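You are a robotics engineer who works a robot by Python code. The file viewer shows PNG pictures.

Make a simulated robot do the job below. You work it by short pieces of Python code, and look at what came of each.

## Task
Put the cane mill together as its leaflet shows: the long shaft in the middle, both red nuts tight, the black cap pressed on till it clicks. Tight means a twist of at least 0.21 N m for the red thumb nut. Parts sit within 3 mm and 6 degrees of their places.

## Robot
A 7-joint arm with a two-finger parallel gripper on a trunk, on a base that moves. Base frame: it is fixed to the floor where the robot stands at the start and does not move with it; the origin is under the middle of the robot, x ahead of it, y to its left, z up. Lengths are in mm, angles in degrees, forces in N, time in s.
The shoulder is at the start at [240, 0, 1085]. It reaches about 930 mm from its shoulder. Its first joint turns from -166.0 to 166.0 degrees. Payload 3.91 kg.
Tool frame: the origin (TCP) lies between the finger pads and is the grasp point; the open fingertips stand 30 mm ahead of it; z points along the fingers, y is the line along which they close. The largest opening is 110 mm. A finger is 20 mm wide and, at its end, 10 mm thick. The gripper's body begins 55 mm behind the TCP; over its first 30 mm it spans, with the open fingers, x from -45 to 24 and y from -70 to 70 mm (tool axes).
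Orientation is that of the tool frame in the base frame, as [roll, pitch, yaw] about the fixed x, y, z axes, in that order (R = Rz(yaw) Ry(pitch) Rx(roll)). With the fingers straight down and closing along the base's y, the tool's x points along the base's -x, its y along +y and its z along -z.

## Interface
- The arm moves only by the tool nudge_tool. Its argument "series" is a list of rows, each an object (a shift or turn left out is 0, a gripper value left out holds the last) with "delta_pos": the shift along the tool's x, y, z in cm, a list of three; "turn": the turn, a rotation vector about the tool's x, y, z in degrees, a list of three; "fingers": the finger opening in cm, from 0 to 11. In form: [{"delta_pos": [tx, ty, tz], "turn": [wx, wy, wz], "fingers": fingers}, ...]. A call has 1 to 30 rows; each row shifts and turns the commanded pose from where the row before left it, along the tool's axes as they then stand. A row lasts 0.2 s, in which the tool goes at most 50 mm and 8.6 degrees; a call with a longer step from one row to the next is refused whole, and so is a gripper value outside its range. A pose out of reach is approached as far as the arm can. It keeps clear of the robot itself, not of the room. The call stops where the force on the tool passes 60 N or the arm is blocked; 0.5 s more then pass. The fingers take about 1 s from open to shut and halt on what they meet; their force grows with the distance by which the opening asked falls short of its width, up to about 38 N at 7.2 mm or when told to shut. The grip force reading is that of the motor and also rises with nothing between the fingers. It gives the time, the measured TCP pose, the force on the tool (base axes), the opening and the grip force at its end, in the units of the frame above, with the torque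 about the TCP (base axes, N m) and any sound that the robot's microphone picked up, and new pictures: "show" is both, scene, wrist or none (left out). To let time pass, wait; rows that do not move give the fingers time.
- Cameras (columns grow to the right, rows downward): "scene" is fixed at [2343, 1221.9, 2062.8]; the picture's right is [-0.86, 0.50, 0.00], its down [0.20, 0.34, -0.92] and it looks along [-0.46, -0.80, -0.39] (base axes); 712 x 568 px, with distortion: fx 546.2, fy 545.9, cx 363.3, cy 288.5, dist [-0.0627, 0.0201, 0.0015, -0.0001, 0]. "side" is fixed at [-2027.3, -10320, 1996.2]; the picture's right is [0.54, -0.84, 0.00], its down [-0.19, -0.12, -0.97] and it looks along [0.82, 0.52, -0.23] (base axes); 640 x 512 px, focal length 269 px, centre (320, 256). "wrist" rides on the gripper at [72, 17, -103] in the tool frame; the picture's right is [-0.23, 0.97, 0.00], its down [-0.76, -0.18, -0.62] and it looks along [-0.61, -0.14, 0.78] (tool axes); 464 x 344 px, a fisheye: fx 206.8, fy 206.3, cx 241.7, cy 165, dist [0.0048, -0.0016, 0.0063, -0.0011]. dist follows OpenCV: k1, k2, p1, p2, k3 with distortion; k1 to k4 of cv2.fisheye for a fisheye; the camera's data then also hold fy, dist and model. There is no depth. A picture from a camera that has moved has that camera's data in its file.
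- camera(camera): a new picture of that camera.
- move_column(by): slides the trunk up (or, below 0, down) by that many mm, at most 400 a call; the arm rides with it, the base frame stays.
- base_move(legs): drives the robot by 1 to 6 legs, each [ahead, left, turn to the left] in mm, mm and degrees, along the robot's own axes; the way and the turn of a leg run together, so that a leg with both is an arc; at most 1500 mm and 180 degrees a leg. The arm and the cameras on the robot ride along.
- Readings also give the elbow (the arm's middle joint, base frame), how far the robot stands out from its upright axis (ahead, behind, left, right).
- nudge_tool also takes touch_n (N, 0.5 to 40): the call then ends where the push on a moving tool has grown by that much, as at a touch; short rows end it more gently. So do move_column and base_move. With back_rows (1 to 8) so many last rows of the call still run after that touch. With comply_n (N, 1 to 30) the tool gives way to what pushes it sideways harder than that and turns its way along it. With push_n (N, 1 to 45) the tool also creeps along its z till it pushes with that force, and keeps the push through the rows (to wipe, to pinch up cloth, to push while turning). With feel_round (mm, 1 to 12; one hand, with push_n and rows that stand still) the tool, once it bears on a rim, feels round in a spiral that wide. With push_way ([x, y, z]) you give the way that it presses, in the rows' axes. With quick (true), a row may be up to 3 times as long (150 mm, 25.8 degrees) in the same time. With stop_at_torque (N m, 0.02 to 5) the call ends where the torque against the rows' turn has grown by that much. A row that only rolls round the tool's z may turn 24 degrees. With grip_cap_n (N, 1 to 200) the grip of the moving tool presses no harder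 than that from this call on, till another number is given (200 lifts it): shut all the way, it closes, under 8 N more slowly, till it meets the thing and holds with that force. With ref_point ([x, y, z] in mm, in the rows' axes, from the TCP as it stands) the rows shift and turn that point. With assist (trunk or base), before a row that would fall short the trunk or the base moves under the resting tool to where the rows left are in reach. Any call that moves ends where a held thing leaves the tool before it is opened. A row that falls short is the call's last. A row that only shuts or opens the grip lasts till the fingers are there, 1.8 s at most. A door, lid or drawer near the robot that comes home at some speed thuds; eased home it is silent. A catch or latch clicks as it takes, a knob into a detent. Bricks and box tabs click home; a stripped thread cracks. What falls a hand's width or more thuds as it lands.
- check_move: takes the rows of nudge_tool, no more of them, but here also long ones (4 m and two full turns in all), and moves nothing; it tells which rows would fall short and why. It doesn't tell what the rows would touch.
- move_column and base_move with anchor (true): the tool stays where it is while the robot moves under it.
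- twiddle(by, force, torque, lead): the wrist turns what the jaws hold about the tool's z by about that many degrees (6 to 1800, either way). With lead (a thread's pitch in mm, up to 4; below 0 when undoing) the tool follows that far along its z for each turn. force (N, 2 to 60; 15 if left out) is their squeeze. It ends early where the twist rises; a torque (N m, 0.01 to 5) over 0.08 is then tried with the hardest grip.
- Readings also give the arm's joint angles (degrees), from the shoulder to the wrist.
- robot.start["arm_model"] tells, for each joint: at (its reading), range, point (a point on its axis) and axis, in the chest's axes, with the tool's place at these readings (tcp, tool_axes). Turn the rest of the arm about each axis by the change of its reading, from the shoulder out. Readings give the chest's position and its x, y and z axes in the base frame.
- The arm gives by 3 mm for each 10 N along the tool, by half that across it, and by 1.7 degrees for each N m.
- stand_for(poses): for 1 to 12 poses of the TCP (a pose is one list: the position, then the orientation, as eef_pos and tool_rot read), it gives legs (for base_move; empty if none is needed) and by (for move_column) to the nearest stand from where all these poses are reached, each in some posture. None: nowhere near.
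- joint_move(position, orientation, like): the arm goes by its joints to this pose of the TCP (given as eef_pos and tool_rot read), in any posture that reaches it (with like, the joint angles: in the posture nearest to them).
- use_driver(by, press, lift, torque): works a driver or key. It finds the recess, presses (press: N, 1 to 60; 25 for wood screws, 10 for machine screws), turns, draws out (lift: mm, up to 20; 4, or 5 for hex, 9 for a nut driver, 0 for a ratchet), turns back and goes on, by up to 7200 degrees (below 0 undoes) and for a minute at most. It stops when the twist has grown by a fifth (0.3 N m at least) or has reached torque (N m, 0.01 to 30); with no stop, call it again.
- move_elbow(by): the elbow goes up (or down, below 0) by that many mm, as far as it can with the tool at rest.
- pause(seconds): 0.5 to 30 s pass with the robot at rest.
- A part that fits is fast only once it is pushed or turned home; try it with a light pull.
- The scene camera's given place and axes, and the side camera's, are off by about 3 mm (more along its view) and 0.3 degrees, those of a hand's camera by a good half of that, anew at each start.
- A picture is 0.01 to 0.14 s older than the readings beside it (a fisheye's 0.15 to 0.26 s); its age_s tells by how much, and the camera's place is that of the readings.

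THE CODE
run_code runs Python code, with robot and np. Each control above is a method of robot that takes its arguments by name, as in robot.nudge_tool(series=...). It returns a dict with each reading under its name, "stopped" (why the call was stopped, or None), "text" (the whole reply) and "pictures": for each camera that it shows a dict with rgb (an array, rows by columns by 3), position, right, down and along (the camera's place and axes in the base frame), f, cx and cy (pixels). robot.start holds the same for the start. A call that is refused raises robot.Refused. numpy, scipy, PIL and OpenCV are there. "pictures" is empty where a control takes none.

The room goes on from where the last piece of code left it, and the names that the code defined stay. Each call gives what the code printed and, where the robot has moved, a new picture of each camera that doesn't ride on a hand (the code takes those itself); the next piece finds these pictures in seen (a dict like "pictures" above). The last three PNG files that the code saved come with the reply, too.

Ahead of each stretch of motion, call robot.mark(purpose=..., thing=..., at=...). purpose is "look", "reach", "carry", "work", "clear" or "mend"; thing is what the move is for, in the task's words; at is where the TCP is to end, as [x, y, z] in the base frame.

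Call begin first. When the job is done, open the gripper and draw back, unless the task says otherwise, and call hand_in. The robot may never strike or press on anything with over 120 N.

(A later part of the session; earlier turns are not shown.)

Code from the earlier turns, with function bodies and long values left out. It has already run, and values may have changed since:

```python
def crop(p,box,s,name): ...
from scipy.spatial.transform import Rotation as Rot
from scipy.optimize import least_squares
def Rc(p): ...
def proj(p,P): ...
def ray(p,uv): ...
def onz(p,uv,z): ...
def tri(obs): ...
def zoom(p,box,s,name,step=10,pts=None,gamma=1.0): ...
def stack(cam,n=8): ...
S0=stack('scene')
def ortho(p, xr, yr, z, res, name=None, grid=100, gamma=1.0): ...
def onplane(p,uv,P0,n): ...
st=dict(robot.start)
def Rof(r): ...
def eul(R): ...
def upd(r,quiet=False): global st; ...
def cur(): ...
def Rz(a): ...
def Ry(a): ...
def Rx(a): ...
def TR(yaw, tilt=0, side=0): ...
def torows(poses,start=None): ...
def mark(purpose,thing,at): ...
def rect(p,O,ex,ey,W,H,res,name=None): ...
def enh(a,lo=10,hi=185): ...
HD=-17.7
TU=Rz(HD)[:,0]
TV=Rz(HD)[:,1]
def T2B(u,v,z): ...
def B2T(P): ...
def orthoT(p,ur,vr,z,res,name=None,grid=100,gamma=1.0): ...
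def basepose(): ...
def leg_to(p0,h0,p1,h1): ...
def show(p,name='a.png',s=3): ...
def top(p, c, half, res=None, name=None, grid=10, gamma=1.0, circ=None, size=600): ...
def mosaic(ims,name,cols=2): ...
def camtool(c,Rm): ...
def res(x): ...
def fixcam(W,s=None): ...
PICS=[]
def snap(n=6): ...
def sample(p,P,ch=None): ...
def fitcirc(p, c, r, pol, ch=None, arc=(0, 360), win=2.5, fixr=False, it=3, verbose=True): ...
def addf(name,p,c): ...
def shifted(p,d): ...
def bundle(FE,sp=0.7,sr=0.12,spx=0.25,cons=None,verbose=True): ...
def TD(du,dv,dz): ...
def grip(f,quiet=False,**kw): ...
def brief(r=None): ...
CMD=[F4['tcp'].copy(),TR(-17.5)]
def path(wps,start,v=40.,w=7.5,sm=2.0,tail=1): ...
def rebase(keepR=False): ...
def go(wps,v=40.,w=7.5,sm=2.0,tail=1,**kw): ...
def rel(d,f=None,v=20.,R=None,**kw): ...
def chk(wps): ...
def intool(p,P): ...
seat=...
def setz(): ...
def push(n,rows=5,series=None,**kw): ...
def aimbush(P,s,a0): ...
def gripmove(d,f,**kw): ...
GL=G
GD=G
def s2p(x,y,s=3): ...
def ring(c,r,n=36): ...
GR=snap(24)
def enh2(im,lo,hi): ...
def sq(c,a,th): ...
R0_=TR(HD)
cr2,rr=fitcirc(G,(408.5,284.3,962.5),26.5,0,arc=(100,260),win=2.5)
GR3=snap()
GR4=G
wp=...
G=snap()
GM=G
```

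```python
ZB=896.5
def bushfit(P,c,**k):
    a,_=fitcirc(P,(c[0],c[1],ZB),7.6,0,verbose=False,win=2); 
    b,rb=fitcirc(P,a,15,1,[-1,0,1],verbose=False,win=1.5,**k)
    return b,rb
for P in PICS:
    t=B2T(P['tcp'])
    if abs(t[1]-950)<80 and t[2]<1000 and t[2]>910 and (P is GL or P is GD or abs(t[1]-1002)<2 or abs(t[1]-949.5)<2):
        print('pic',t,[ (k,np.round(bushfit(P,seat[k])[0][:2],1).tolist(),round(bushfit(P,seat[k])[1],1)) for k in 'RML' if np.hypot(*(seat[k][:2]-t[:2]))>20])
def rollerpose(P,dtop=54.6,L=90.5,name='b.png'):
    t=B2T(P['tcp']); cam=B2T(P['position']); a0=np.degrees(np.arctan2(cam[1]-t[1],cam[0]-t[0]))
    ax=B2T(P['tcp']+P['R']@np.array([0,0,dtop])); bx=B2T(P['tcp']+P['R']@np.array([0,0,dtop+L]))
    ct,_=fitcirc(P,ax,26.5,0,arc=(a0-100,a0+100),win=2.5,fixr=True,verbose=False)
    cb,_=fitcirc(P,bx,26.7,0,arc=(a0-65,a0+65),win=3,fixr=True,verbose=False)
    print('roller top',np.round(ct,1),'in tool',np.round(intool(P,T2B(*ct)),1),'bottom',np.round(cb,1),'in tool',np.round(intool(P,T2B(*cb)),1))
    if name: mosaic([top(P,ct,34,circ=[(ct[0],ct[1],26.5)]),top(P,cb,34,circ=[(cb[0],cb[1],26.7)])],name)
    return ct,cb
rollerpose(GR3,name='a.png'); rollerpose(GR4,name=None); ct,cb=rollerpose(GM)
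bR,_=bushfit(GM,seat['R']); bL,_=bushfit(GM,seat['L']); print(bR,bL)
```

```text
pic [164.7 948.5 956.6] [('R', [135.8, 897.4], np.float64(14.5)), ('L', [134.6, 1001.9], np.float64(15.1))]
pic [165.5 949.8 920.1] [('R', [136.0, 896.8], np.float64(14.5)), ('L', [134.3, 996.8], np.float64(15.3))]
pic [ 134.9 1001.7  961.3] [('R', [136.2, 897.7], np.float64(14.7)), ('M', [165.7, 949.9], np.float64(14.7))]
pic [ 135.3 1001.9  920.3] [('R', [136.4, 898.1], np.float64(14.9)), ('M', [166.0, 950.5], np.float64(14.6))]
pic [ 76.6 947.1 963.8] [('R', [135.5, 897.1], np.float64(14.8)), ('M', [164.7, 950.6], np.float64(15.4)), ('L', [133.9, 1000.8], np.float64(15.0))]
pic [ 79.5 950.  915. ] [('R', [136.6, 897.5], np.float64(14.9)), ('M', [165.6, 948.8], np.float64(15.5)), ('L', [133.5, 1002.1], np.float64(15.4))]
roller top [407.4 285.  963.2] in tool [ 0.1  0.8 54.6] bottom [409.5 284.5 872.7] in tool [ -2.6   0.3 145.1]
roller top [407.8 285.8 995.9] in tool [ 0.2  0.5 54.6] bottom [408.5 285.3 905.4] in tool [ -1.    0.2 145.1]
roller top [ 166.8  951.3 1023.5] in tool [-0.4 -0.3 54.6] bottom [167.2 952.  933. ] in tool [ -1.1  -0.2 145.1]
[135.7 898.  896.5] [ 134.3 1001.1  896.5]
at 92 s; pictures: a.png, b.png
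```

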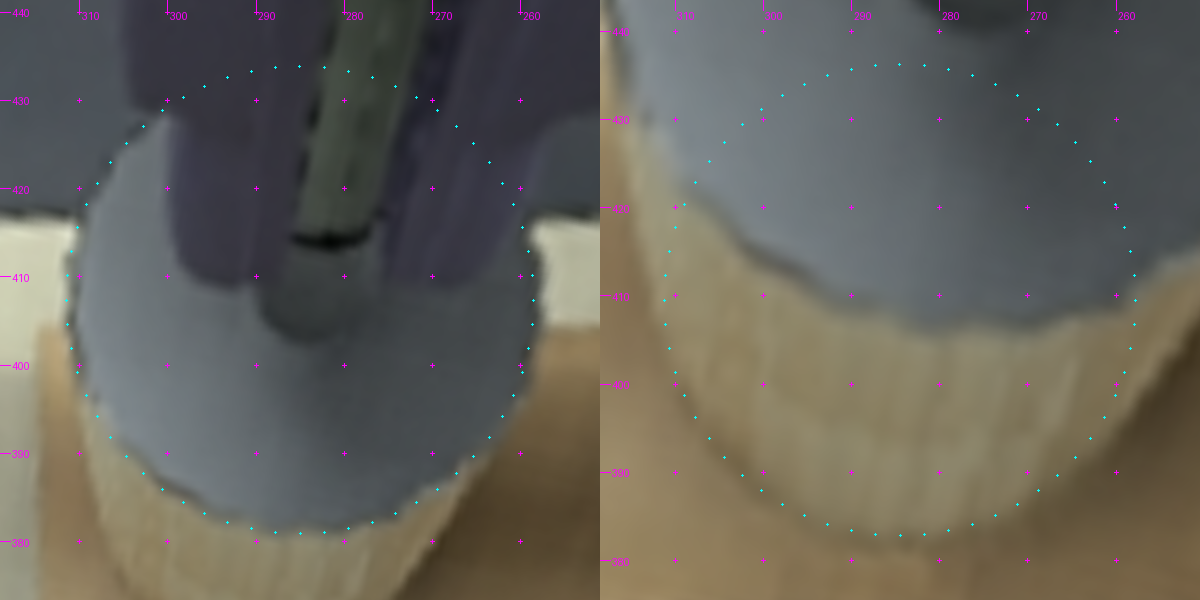

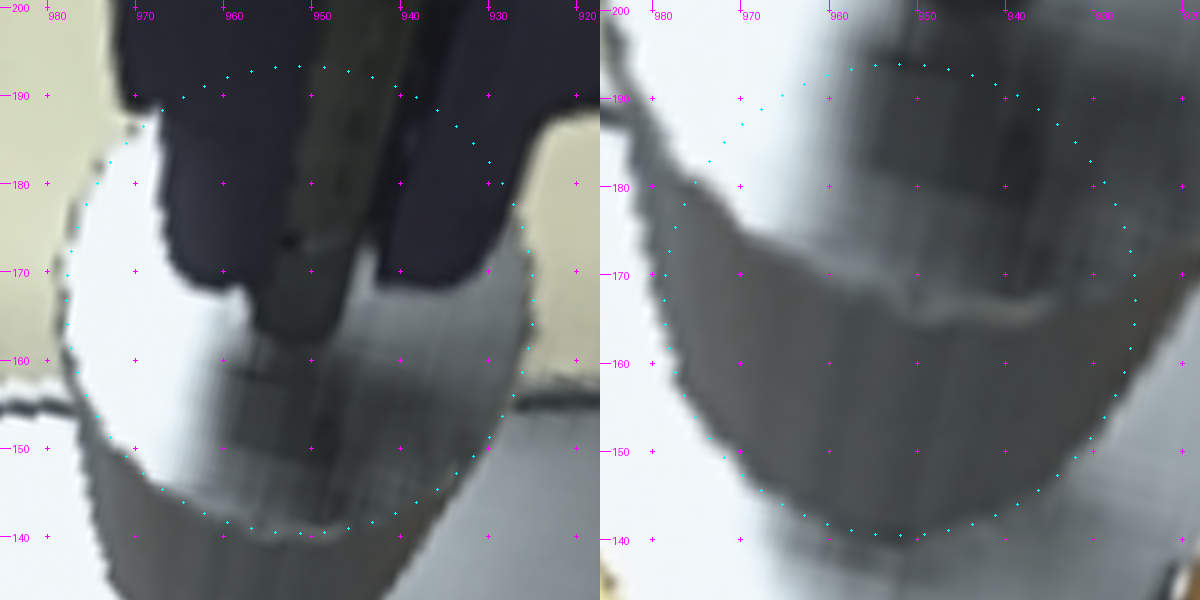

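```python
rel((-1.2,-1.9,-12),v=8,sm=1,tail=0)
r=rel((0,0,-32),v=4,sm=0,tail=1,touch_n=9)
if r['stopped']: setz()
G=snap(); print(B2T(G['tcp'])); show(G); ct,cb=rollerpose(G); print(bushfit(G,seat['R'])[0],bushfit(G,seat['L'])[0])
```

```text
t 93.4 T [ 164.4  950.1 1065.4] rot [179.7, -0.2, 162.1] F [-0.3  0.5 -8. ] M [-0.02, 0.04, 0.03] open 8.3 grip 37.9 stop None q [-12.6, 111.0, -84.3, 85.7, -69.3, 96.5, -79.0] elbow [ 201.3  590.6 1216.4]
   err [-0.4  2.  -0.6] [ 0.3  0.2 -0.2]
  >> stopped in row 9: the force on the tool changed by as much as was asked; the commanded pose now lies on the row's line, as far along as the tool got
STOPPED stopped in row 9: the force on the tool changed by as much as was asked; the commanded pose now lies on the row's line, as far along as the tool got
t 95.7 T [ 166.4  949.9 1043.7] rot [179.7, -0.1, 162.1] F [-0.   0.7 -5.5] M [0.03, 0.05, 0.0] open 8.3 grip 37.5 stop stopped in row 9: the force on the tool changed by as much as was asked; the commanded pose now lies on the row's line, as far along as the tool got q [-12.4, 109.4, -85.7, 87.1, -70.7, 94.7, -78.5] elbow [ 201.6  587.1 1207.9]
   err [1.6 1.8 9.7] [ 0.3  0.1 -0.2]
[ 165.9  949.8 1044.3]
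roller top [166.  949.8 989.7] in tool [-0.3 -0.3 54.6] bottom [166.5 950.4 899.2] in tool [ -1.1  -0.1 145.1]
[136.4 898.  896.5] [ 134.8 1001.3  896.5]
at 96 s; pictures: scene, side, a.png, b.png
```

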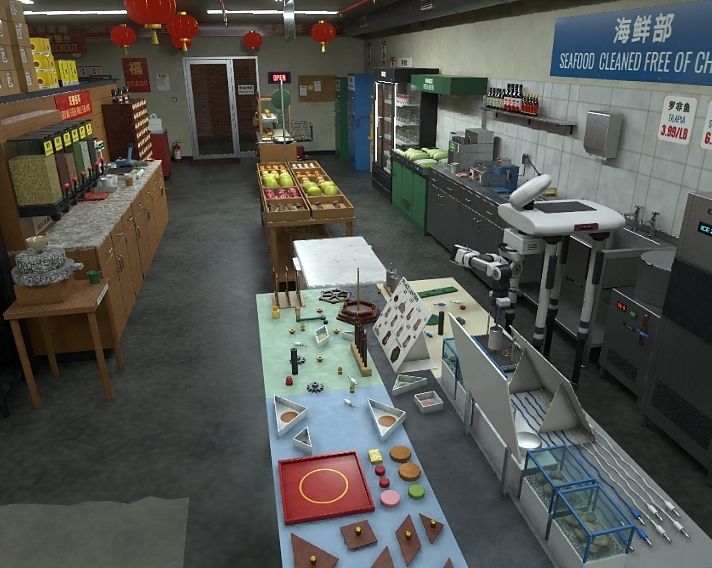

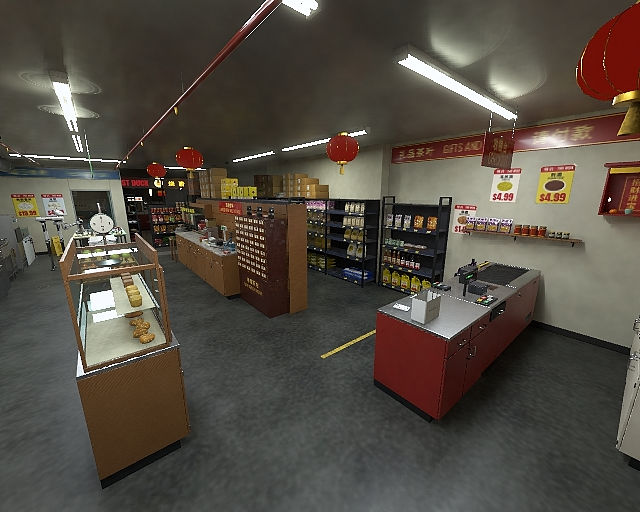

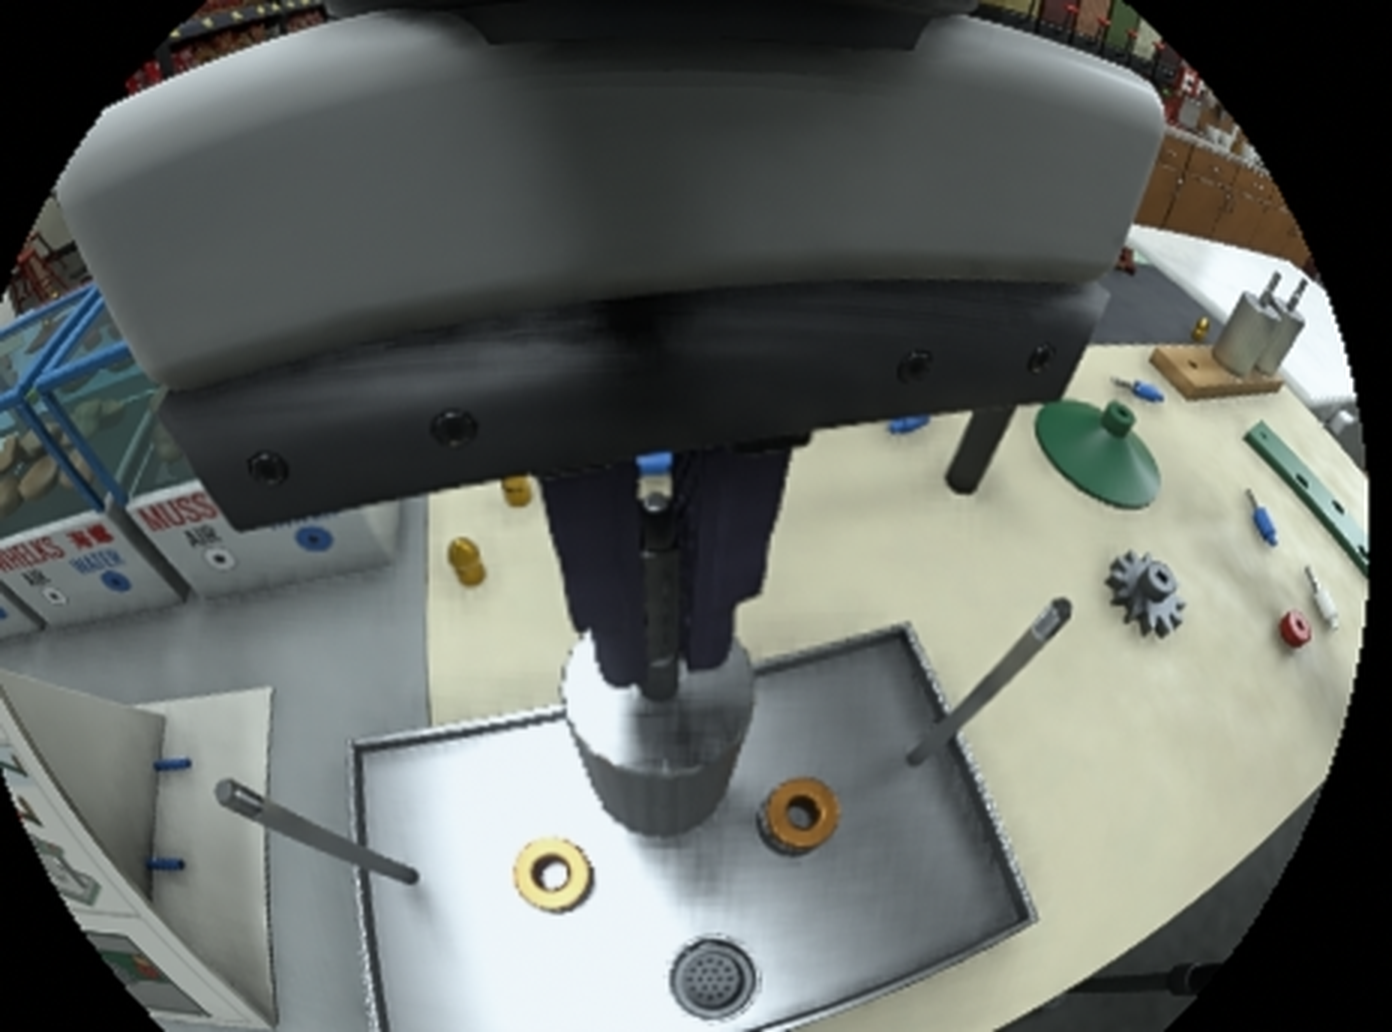

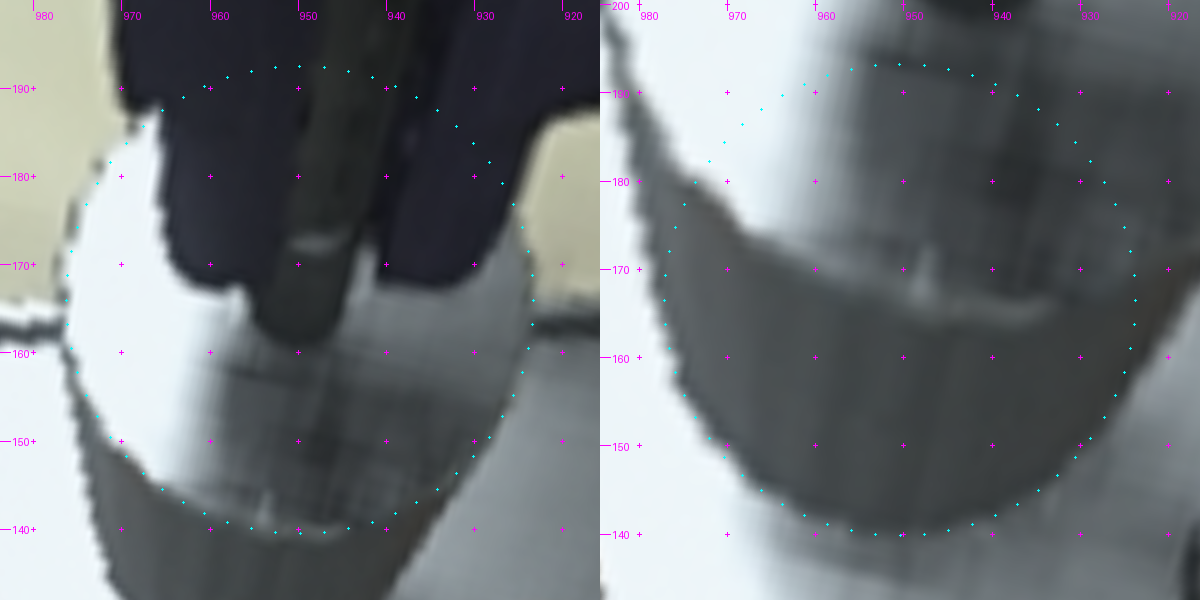

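```python
S2=stack('scene',12)
# correct the scene camera with points known from the wrist camera
known=[((135.6,897.5,888.4),(494.5,341.8)),((165.3,950,888.4),(493.6,348)),((134.7,1001.4,888.4),(505,352.8)),((78,949,882.5),(511,346.8)),((146.6,832.8,1010.3),(488.5,312)),((408.5,284.3,1038),(399.4,268.3)),((409,195,1006),(394.6,267.8)),((152.5,690,866),(472.8,326)),((239,65.6,866),(416.3,280.5)),((174.3,78,872),(427.4,279.5)),((113.4,449,862.6),(461.7,305.8))]
def scam(x,S=S0):
    q=dict(S); q['position']=S['position']+x[:3]; q['right'],q['down'],q['along']=Rc(S)@Rot.from_rotvec(x[3:],degrees=True).as_matrix(); return q
ss=least_squares(lambda x:np.concatenate([(proj(scam(x),T2B(*P))[0]-uv)/0.3 for P,uv in known]+[x[:3]/3,x[3:]/0.3]),np.zeros(6)); SX=ss.x
print(np.round(SX,2),np.round(ss.fun[:-6]*.3,1))
SC=scam(SX); 
zoom(scam(SX,S2),(470,305,530,375),13,'a.png',gamma=0.7,pts=np.concatenate([ring((165.5,950,897),27),ring((165.5,950,989.5),27)]))
```

```text
[-0.3  2.3  0.7  0.  -0.   0.1] [ 0.1 -0.  -0.1  0.1  0.1  0.1  0.4  0.2  0.2 -0.5  0.  -0.2  0.1  0.1 -0.3  0.3 -0.1 -0.   0.1 -0.1 -0.5  0.1]
at 96 s; pictures: a.png
```

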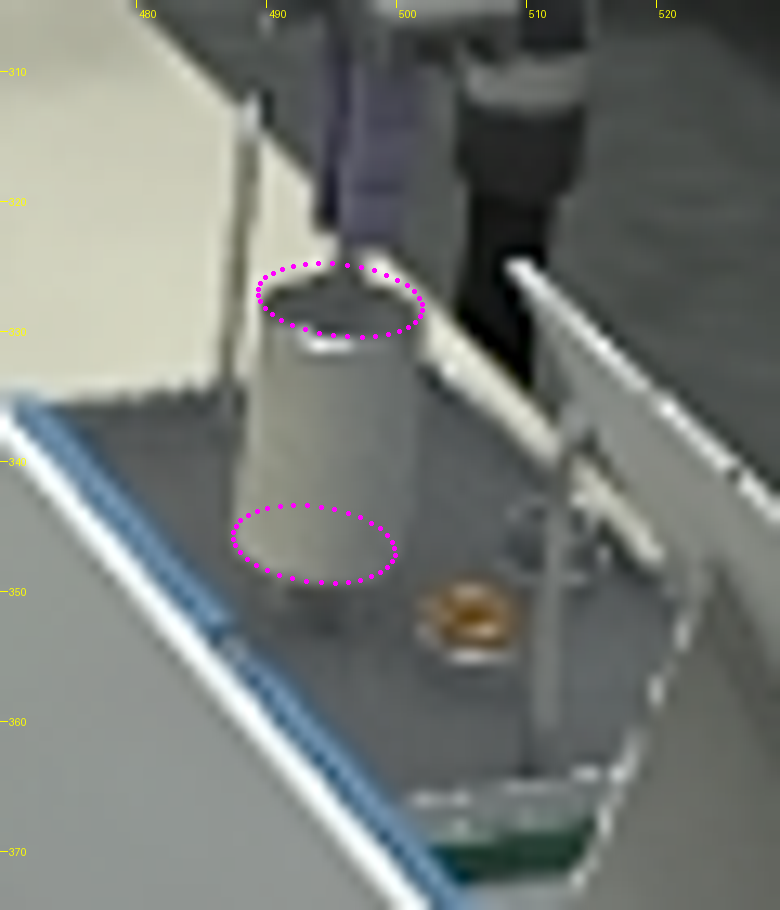

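```python
mark('clear','long-shaft roller',T2B(166,950,1115))
CMD[0]=G['tcp'].copy()
grip(28,quiet=True)
R9=TR(HD-90)
wp=[(T2B(166,950,1100),None,None,25),(T2B(175,925,1125),None),(T2B(409,195.5,1095),R9),(T2B(409,195.5,1060),R9,None,25),(T2B(409,195.5,1017),R9,None,15)]
chk(wp)
mark('reach','short roller',T2B(409,195.3,1016))
go(wp)
G=snap(); show(G)
cr2,rr=fitcirc(G,(408.9,195.3,962.5),26.5,0,arc=(10,170),win=2.5,fixr=True); print(B2T(G['tcp']),intool(G,T2B(*cr2)))
mosaic([top(G,cr2,34,circ=[(cr2[0],cr2[1],rr)]),top(G,(cr2[0],cr2[1],1006),14)],'b.png')
```

```text
every row is in reach
t 103.6 T [ 407.5  195.4 1010. ] rot [-179.9, -0.5, 72.3] F [ 0.3 -0.4  0. ] M [0.02, 0.02, 0.04] open 28.1 grip 0.0 stop None q [67.1, 102.1, -85.3, 74.6, -79.1, 97.8, -81.1] elbow [  50.4  175.5 1159.9]
   err [-1.5 -0.1 -7. ] [0.5 0.1 0. ]
circle [408.5 196.7 962.5] r 26.50 rms 0.47 n 31
[ 407.2  196.  1011.1] [ 0.3  1.5 48.6]
at 104 s; pictures: scene, side, a.png, b.png
```

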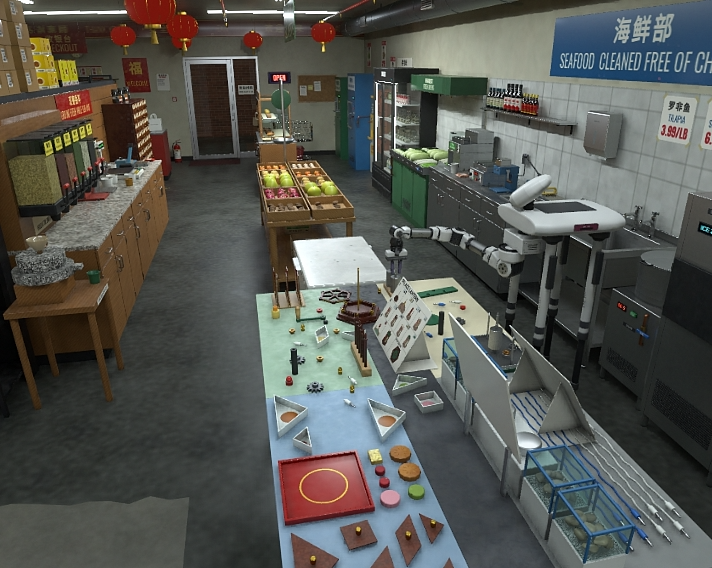

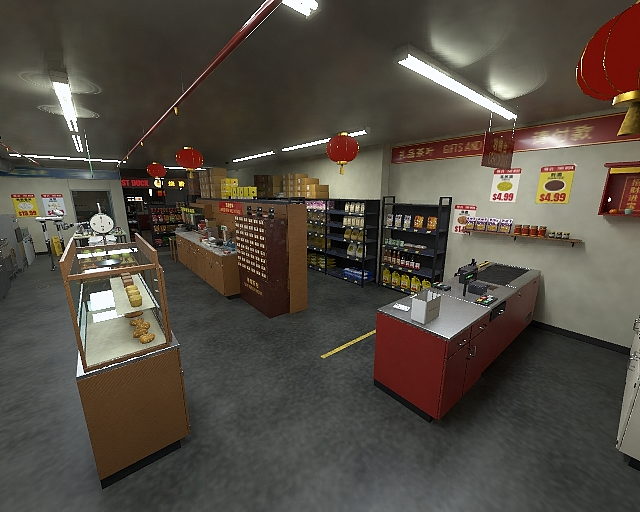

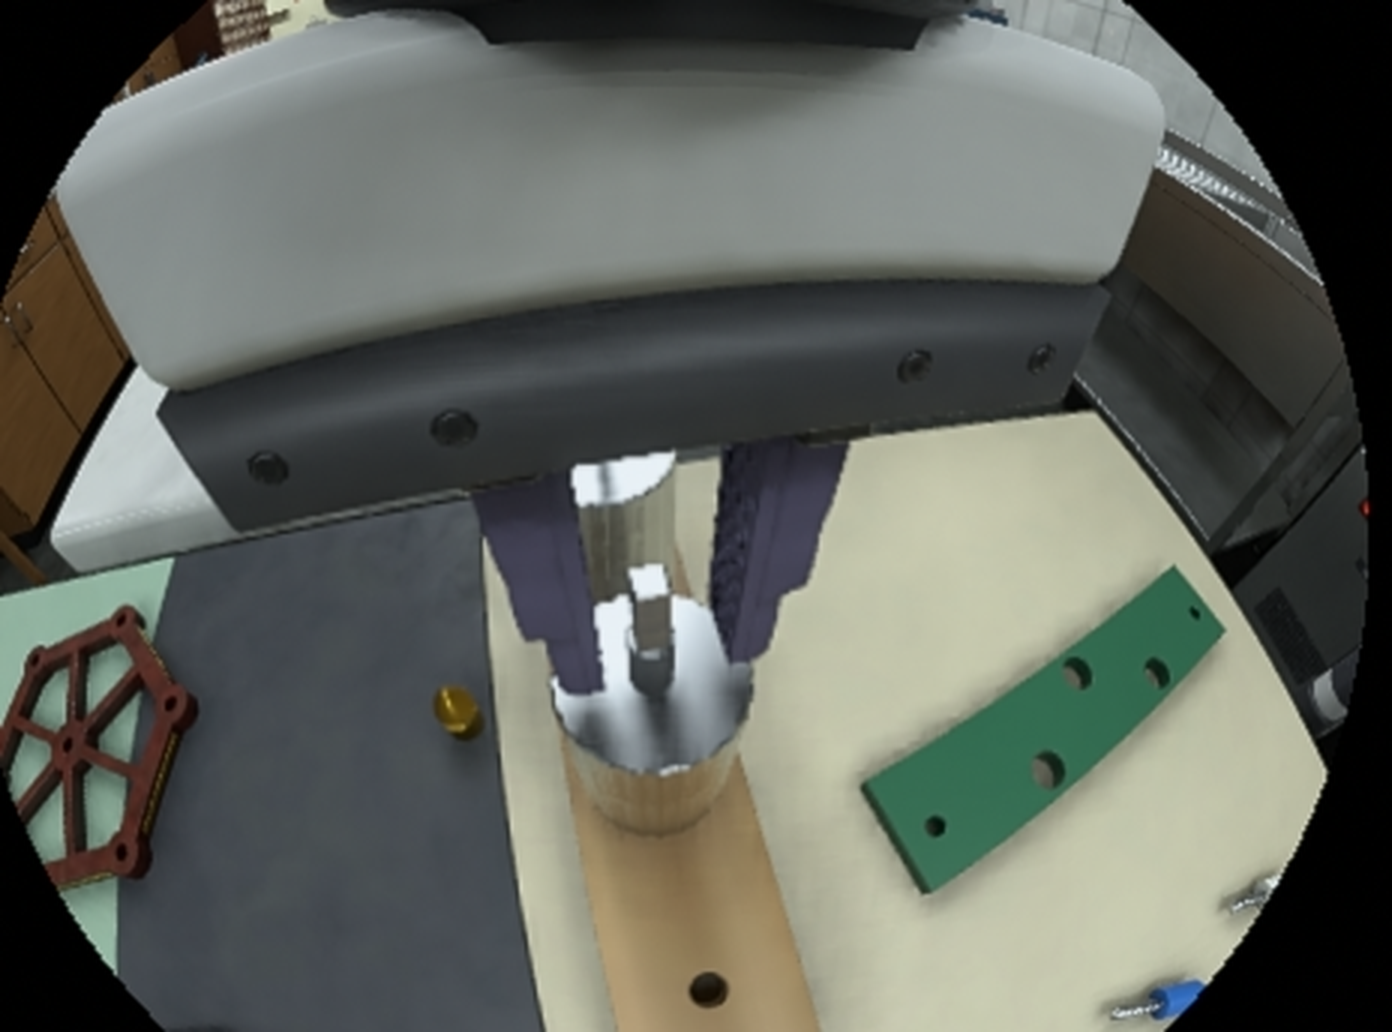

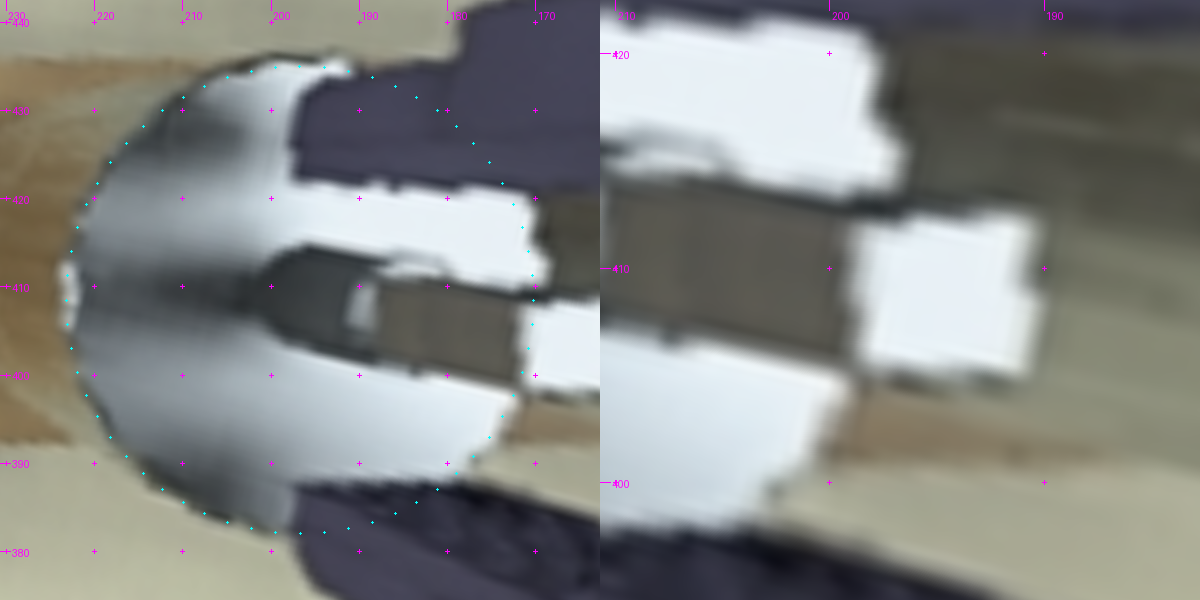

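```python
GRM=G
def fixR(du,dv,dz): CMD[1]=Rot.from_rotvec(du*TU+dv*TV+np.array([0,0,dz]),degrees=True).as_matrix()@CMD[1]
CMD[0]=G['tcp'].copy(); fixR(0.25,0.08,0)
go([(T2B(408.6,195.5,1016),R9)],tail=0)
grip(0,quiet=True)
G=snap(); GRM2=G; t=B2T(G['tcp']); print(t,st['opening']); dM=t[2]-962.5
rollerpose(G,dM,name=None)
RLo=TR(HD-14.2)
wp=[(T2B(408.6,195.5,1050),R9,None,9),(T2B(400,215,1100),None),(T2B(330,560,1150),TR(HD-55)),(T2B(250,880,1150),TR(HD-25)),(T2B(215,1010,1130),RLo),(T2B(135,1001.4,1100),RLo,None,20),(T2B(135,1001.4,1078),RLo,None,12)]
print([ (np.round(B2T(p[0]))).tolist() for p in path(wp,CMD,v=32,sm=3)][-14:])
chk(wp)
```

```text
t 104.1 T [ 408.4  194.6 1017. ] rot [-179.9, -0.5, 72.3] F [ 0.   0.2 -0.1] M [0.0, 0.01, -0.01] open 28.1 grip 0.1 stop None q [66.9, 102.5, -85.1, 73.8, -78.8, 98.2, -81.5] elbow [  50.2  178.  1165.4]
   err [-0.2 -0.9  1. ] [0.5 0.1 0. ]
[ 408.1  195.  1016.8] 7.9
roller top [407.7 195.3 962.5] in tool [ 0.1 -0.2 54.3] bottom [408.7 195.8 872. ] in tool [  0.4   1.  144.8]
[[249.0, 883.0, 1148.0], [241.0, 913.0, 1145.0], [233.0, 943.0, 1140.0], [225.0, 972.0, 1136.0], [214.0, 993.0, 1130.0], [200.0, 1004.0, 1124.0], [183.0, 1007.0, 1118.0], [164.0, 1005.0, 1111.0], [149.0, 1003.0, 1103.0], [140.0, 1002.0, 1094.0], [135.0, 1001.0, 1086.0], [135.0, 1001.0, 1080.0], [135.0, 1001.0, 1078.0], [135.0, 1001.0, 1078.0]]
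every row is in reach
at 105 s; pictures: scene, side
```

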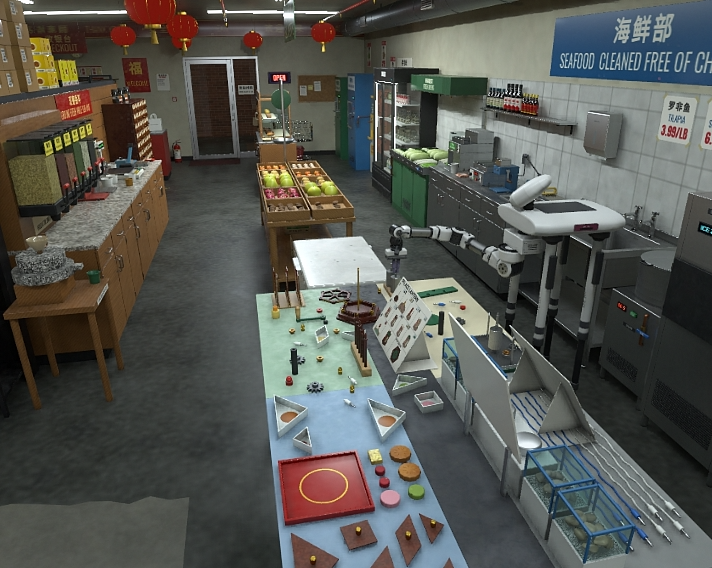

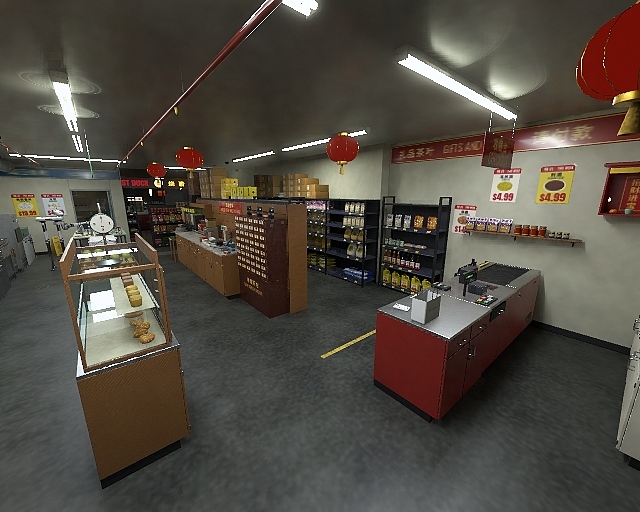

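```python
wp=[(T2B(408.6,195.5,1052),R9,None,9),(T2B(400,215,1100),None),(T2B(250,520,1115),TR(HD-55)),(T2B(65,800,1115),TR(HD-25)),(T2B(70,975,1100),RLo),(T2B(133,1002.5,1080),RLo,None,15)]
chk(wp)
mark('carry','short roller',T2B(134.7,1001.4,1043))
go(wp,v=32,sm=3)
G=snap(); show(G); ct,cb=rollerpose(G,dM); print(bushfit(G,seat['R'])[0]); fitcirc(G,(78,949,896),11.4,1)
```

```text
every row is in reach
t 114.7 T [ 136.4 1004.5 1081.7] rot [-179.8, -0.1, 147.5] F [-0.2 -0.2 -8.3] M [-0.02, -0.03, -0.01] open 7.8 grip 38.2 stop None q [-23.8, 109.3, -83.4, 74.9, -72.6, 101.1, -63.5] elbow [ 175.1  652.8 1207.4]
   err [3.4 2.  1.7] [-0.2  0.1 -0.6]
roller top [ 135.5 1003.8 1028.1] in tool [ 0.4 -0.1 54.3] bottom [ 135.2 1003.7  937.6] in tool [  0.3  -0.  144.8]
[134.2 897.5 896.5]
circle [ 77.4 949.4 896. ] r 11.63 rms 0.21 n 68
at 115 s; pictures: scene, side, a.png, b.png
```

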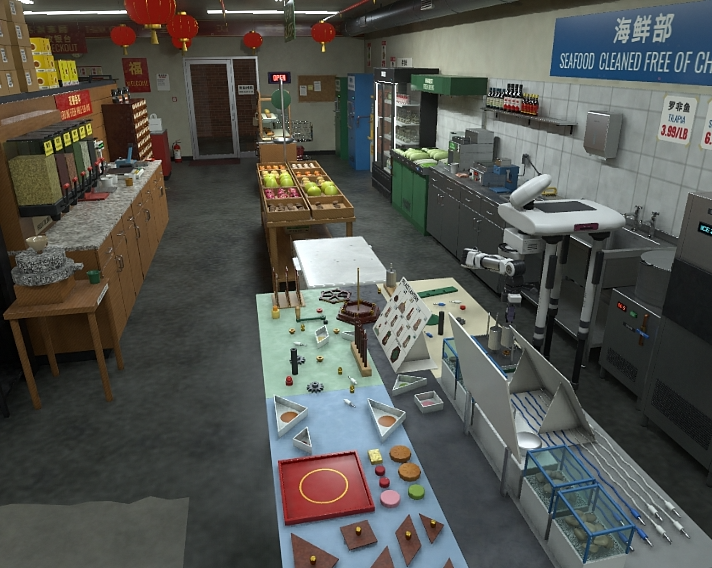

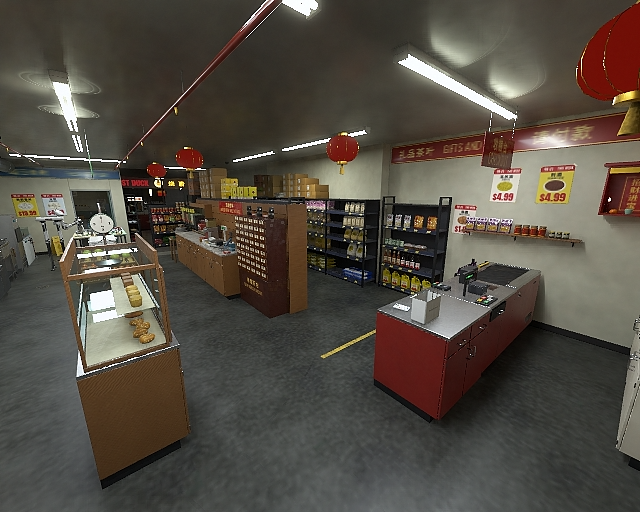

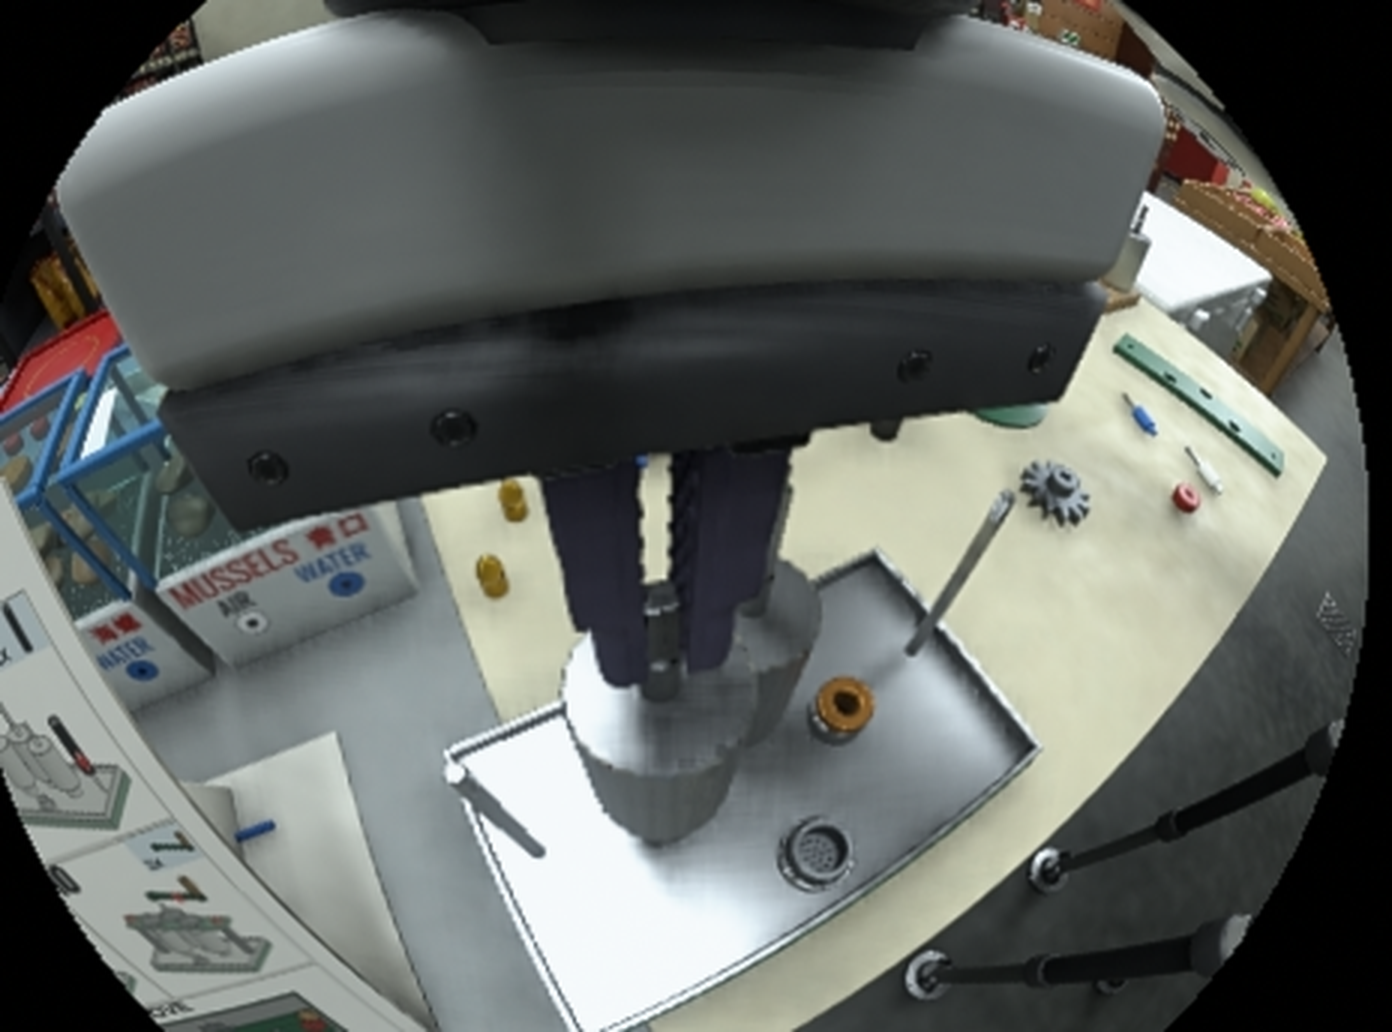

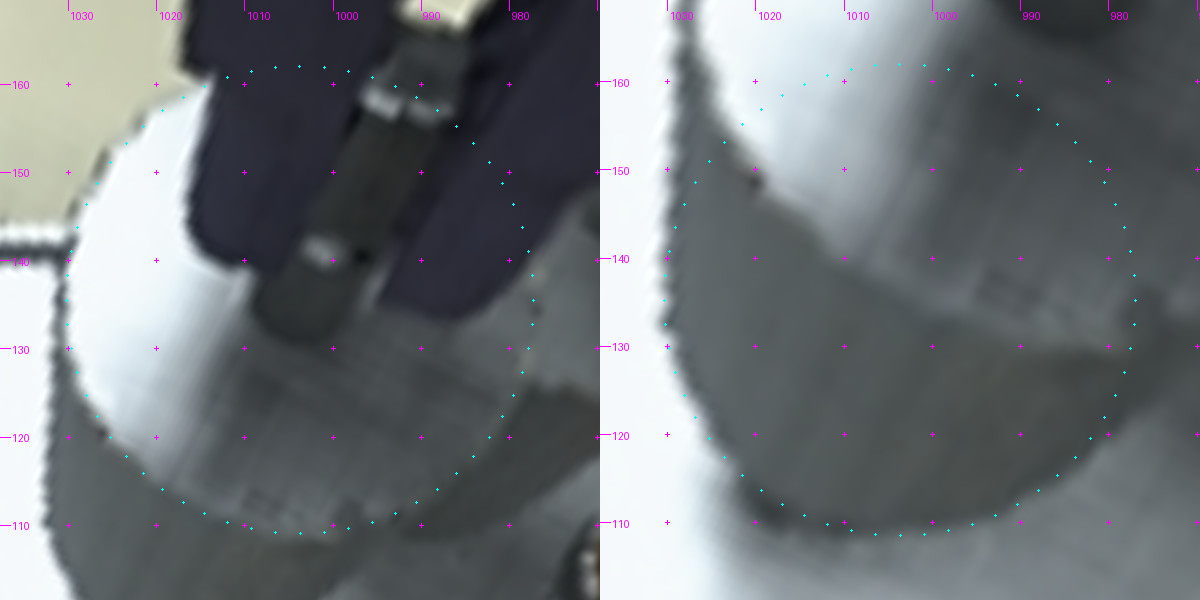

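```python
rel((-1.9,-2.1,-16),v=8,sm=1,tail=0,R=TR(HD-13.7))
r=rel((0,0,-30),v=4,sm=0,tail=1,touch_n=9)
if r['stopped']: setz()
G=snap(); print(B2T(G['tcp'])); show(G); ct,cb=rollerpose(G,dM,name=None); print(bushfit(G,seat['R'])[0])
```

```text
t 115.8 T [ 133.8 1000.7 1064.8] rot [-179.8, -0.1, 148.0] F [-0.   0.1 -7.9] M [0.06, 0.01, 0.01] open 7.8 grip 38.3 stop None q [-23.0, 108.2, -83.9, 77.3, -73.2, 99.7, -62.7] elbow [ 183.1  648.7 1200. ]
   err [2.7 0.3 0.8] [-0.2  0.1 -0.6]
  >> stopped in row 9: the force on the tool changed by as much as was asked; the commanded pose now lies on the row's line, as far along as the tool got
STOPPED stopped in row 9: the force on the tool changed by as much as was asked; the commanded pose now lies on the row's line, as far along as the tool got
t 118.1 T [ 134.3 1000.8 1042.4] rot [180.0, -0.1, 148.3] F [ 1.5  0.5 -7.6] M [0.06, -0.11, 0.01] open 7.8 grip 38.2 stop stopped in row 9: the force on the tool changed by as much as was asked; the commanded pose now lies on the row's line, as far along as the tool got q [-22.2, 106.5, -85.0, 79.7, -74.6, 97.5, -62.1] elbow [ 186.5  647.3 1187.4]
   err [3.2 0.4 8.4] [ 0.   0.1 -0.3]
[ 133.9 1000.9 1042.9]
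roller top [ 133.2 1000.9  988.6] in tool [ 0.6 -0.2 54.3] bottom [ 133.6 1001.1  898.1] in tool [  0.1   0.  144.8]
[136.  898.2 896.5]
at 118 s; pictures: scene, side, a.png
```

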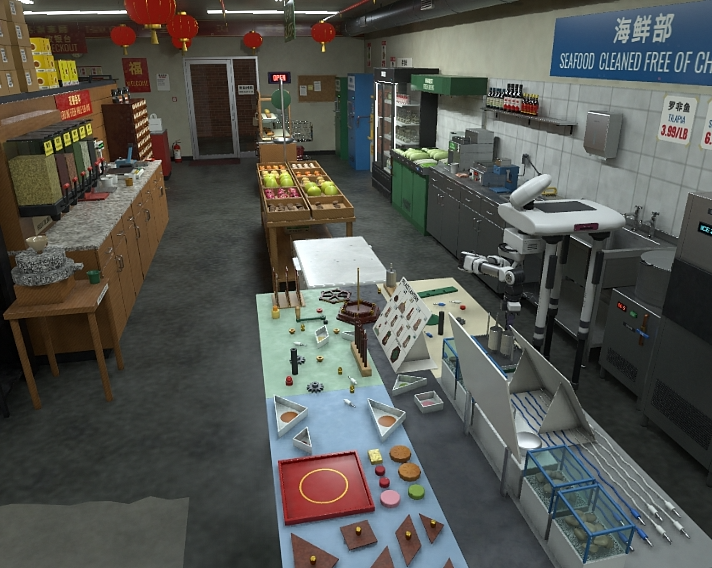

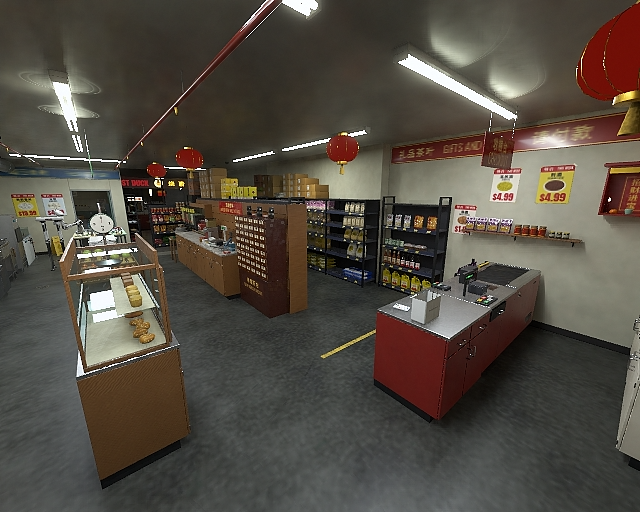

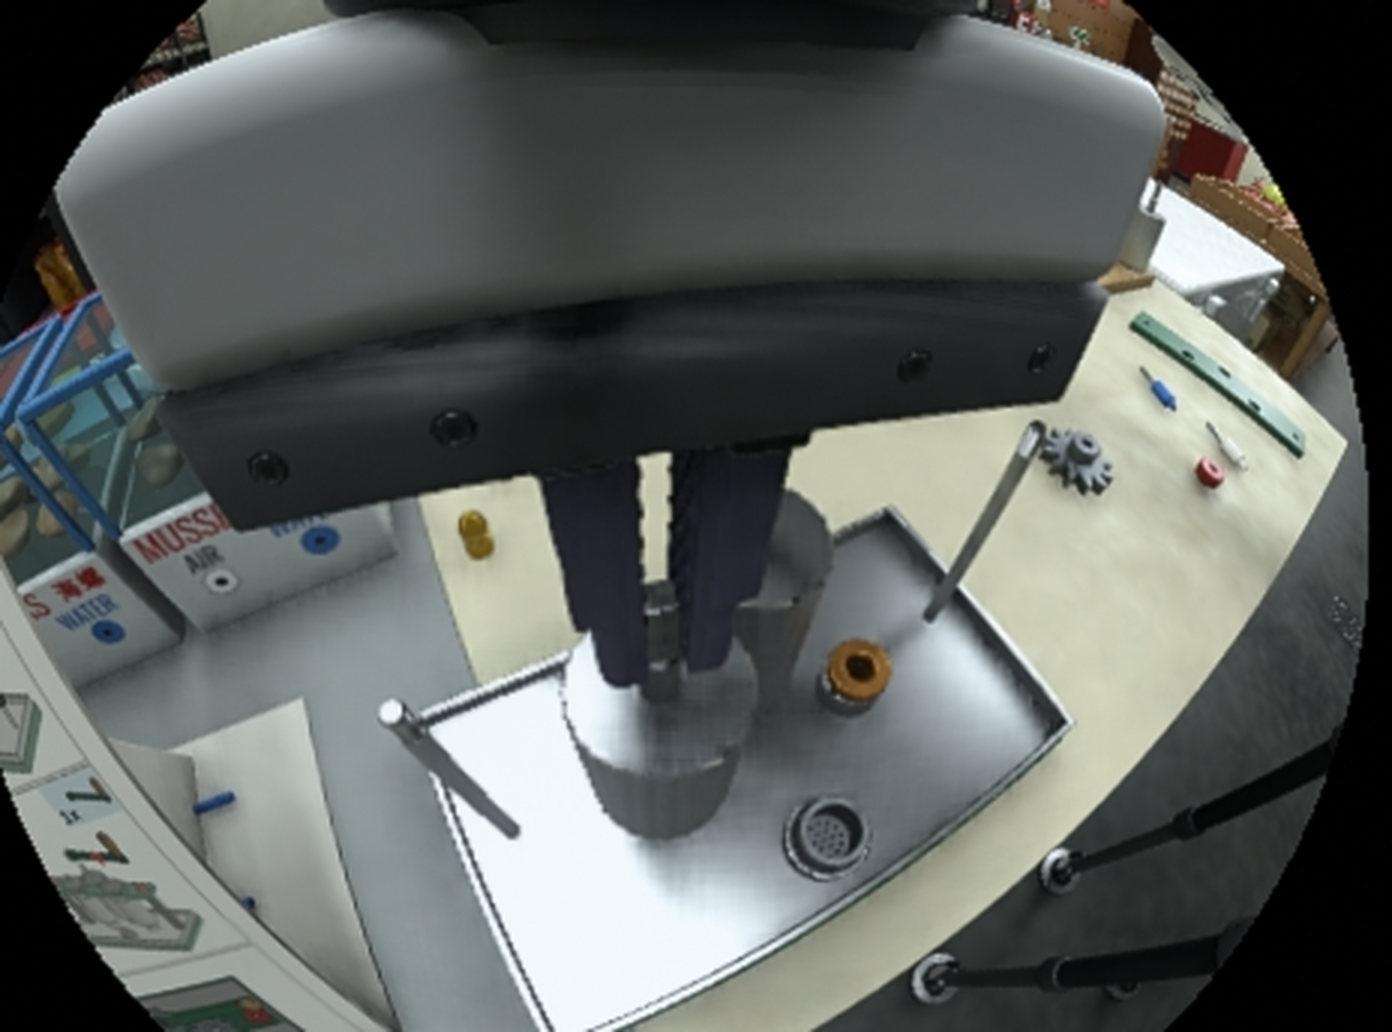

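```python
mark('clear','short roller',T2B(134,1001,1120))
CMD[0]=G['tcp'].copy(); fixR(0,0,-0.3)
grip(26,quiet=True)
wp=[(T2B(134,1001,1100),None,None,25),(T2B(140,975,1135),None),(T2B(409,106,1090),R9),(T2B(409,106,1055),R9,None,25),(T2B(409,106,1019),R9,None,15)]
chk(wp)
mark('reach','short roller',T2B(409,106,1016))
go(wp)
G=snap(); show(G)
cr2,rr=fitcirc(G,(408.9,106,962.5),26.5,0,arc=(10,170),win=3,fixr=True); print(B2T(G['tcp']),intool(G,T2B(*cr2)))
mosaic([top(G,cr2,34,circ=[(cr2[0],cr2[1],rr)]),top(G,(cr2[0],cr2[1],1006),14)],'b.png')
```

```text
every row is in reach
t 126.9 T [ 408.3  106.4 1014.4] rot [179.6, -0.2, 72.4] F [ 0.   0.6 -0.2] M [0.04, -0.03, 0.03] open 25.9 grip 0.2 stop None q [65.8, 100.0, -84.0, 58.8, -84.3, 99.9, -95.8] elbow [  58.4  173.9 1151.5]
   err [-0.7  0.4 -4.6] [ 0.2 -0.4  0.1]
circle [407.3 106.6 962.5] r 26.50 rms 0.44 n 29
[ 407.8  106.1 1014.4] [ 0.3 -0.7 51.9]
at 127 s; pictures: scene, side, a.png, b.png
```

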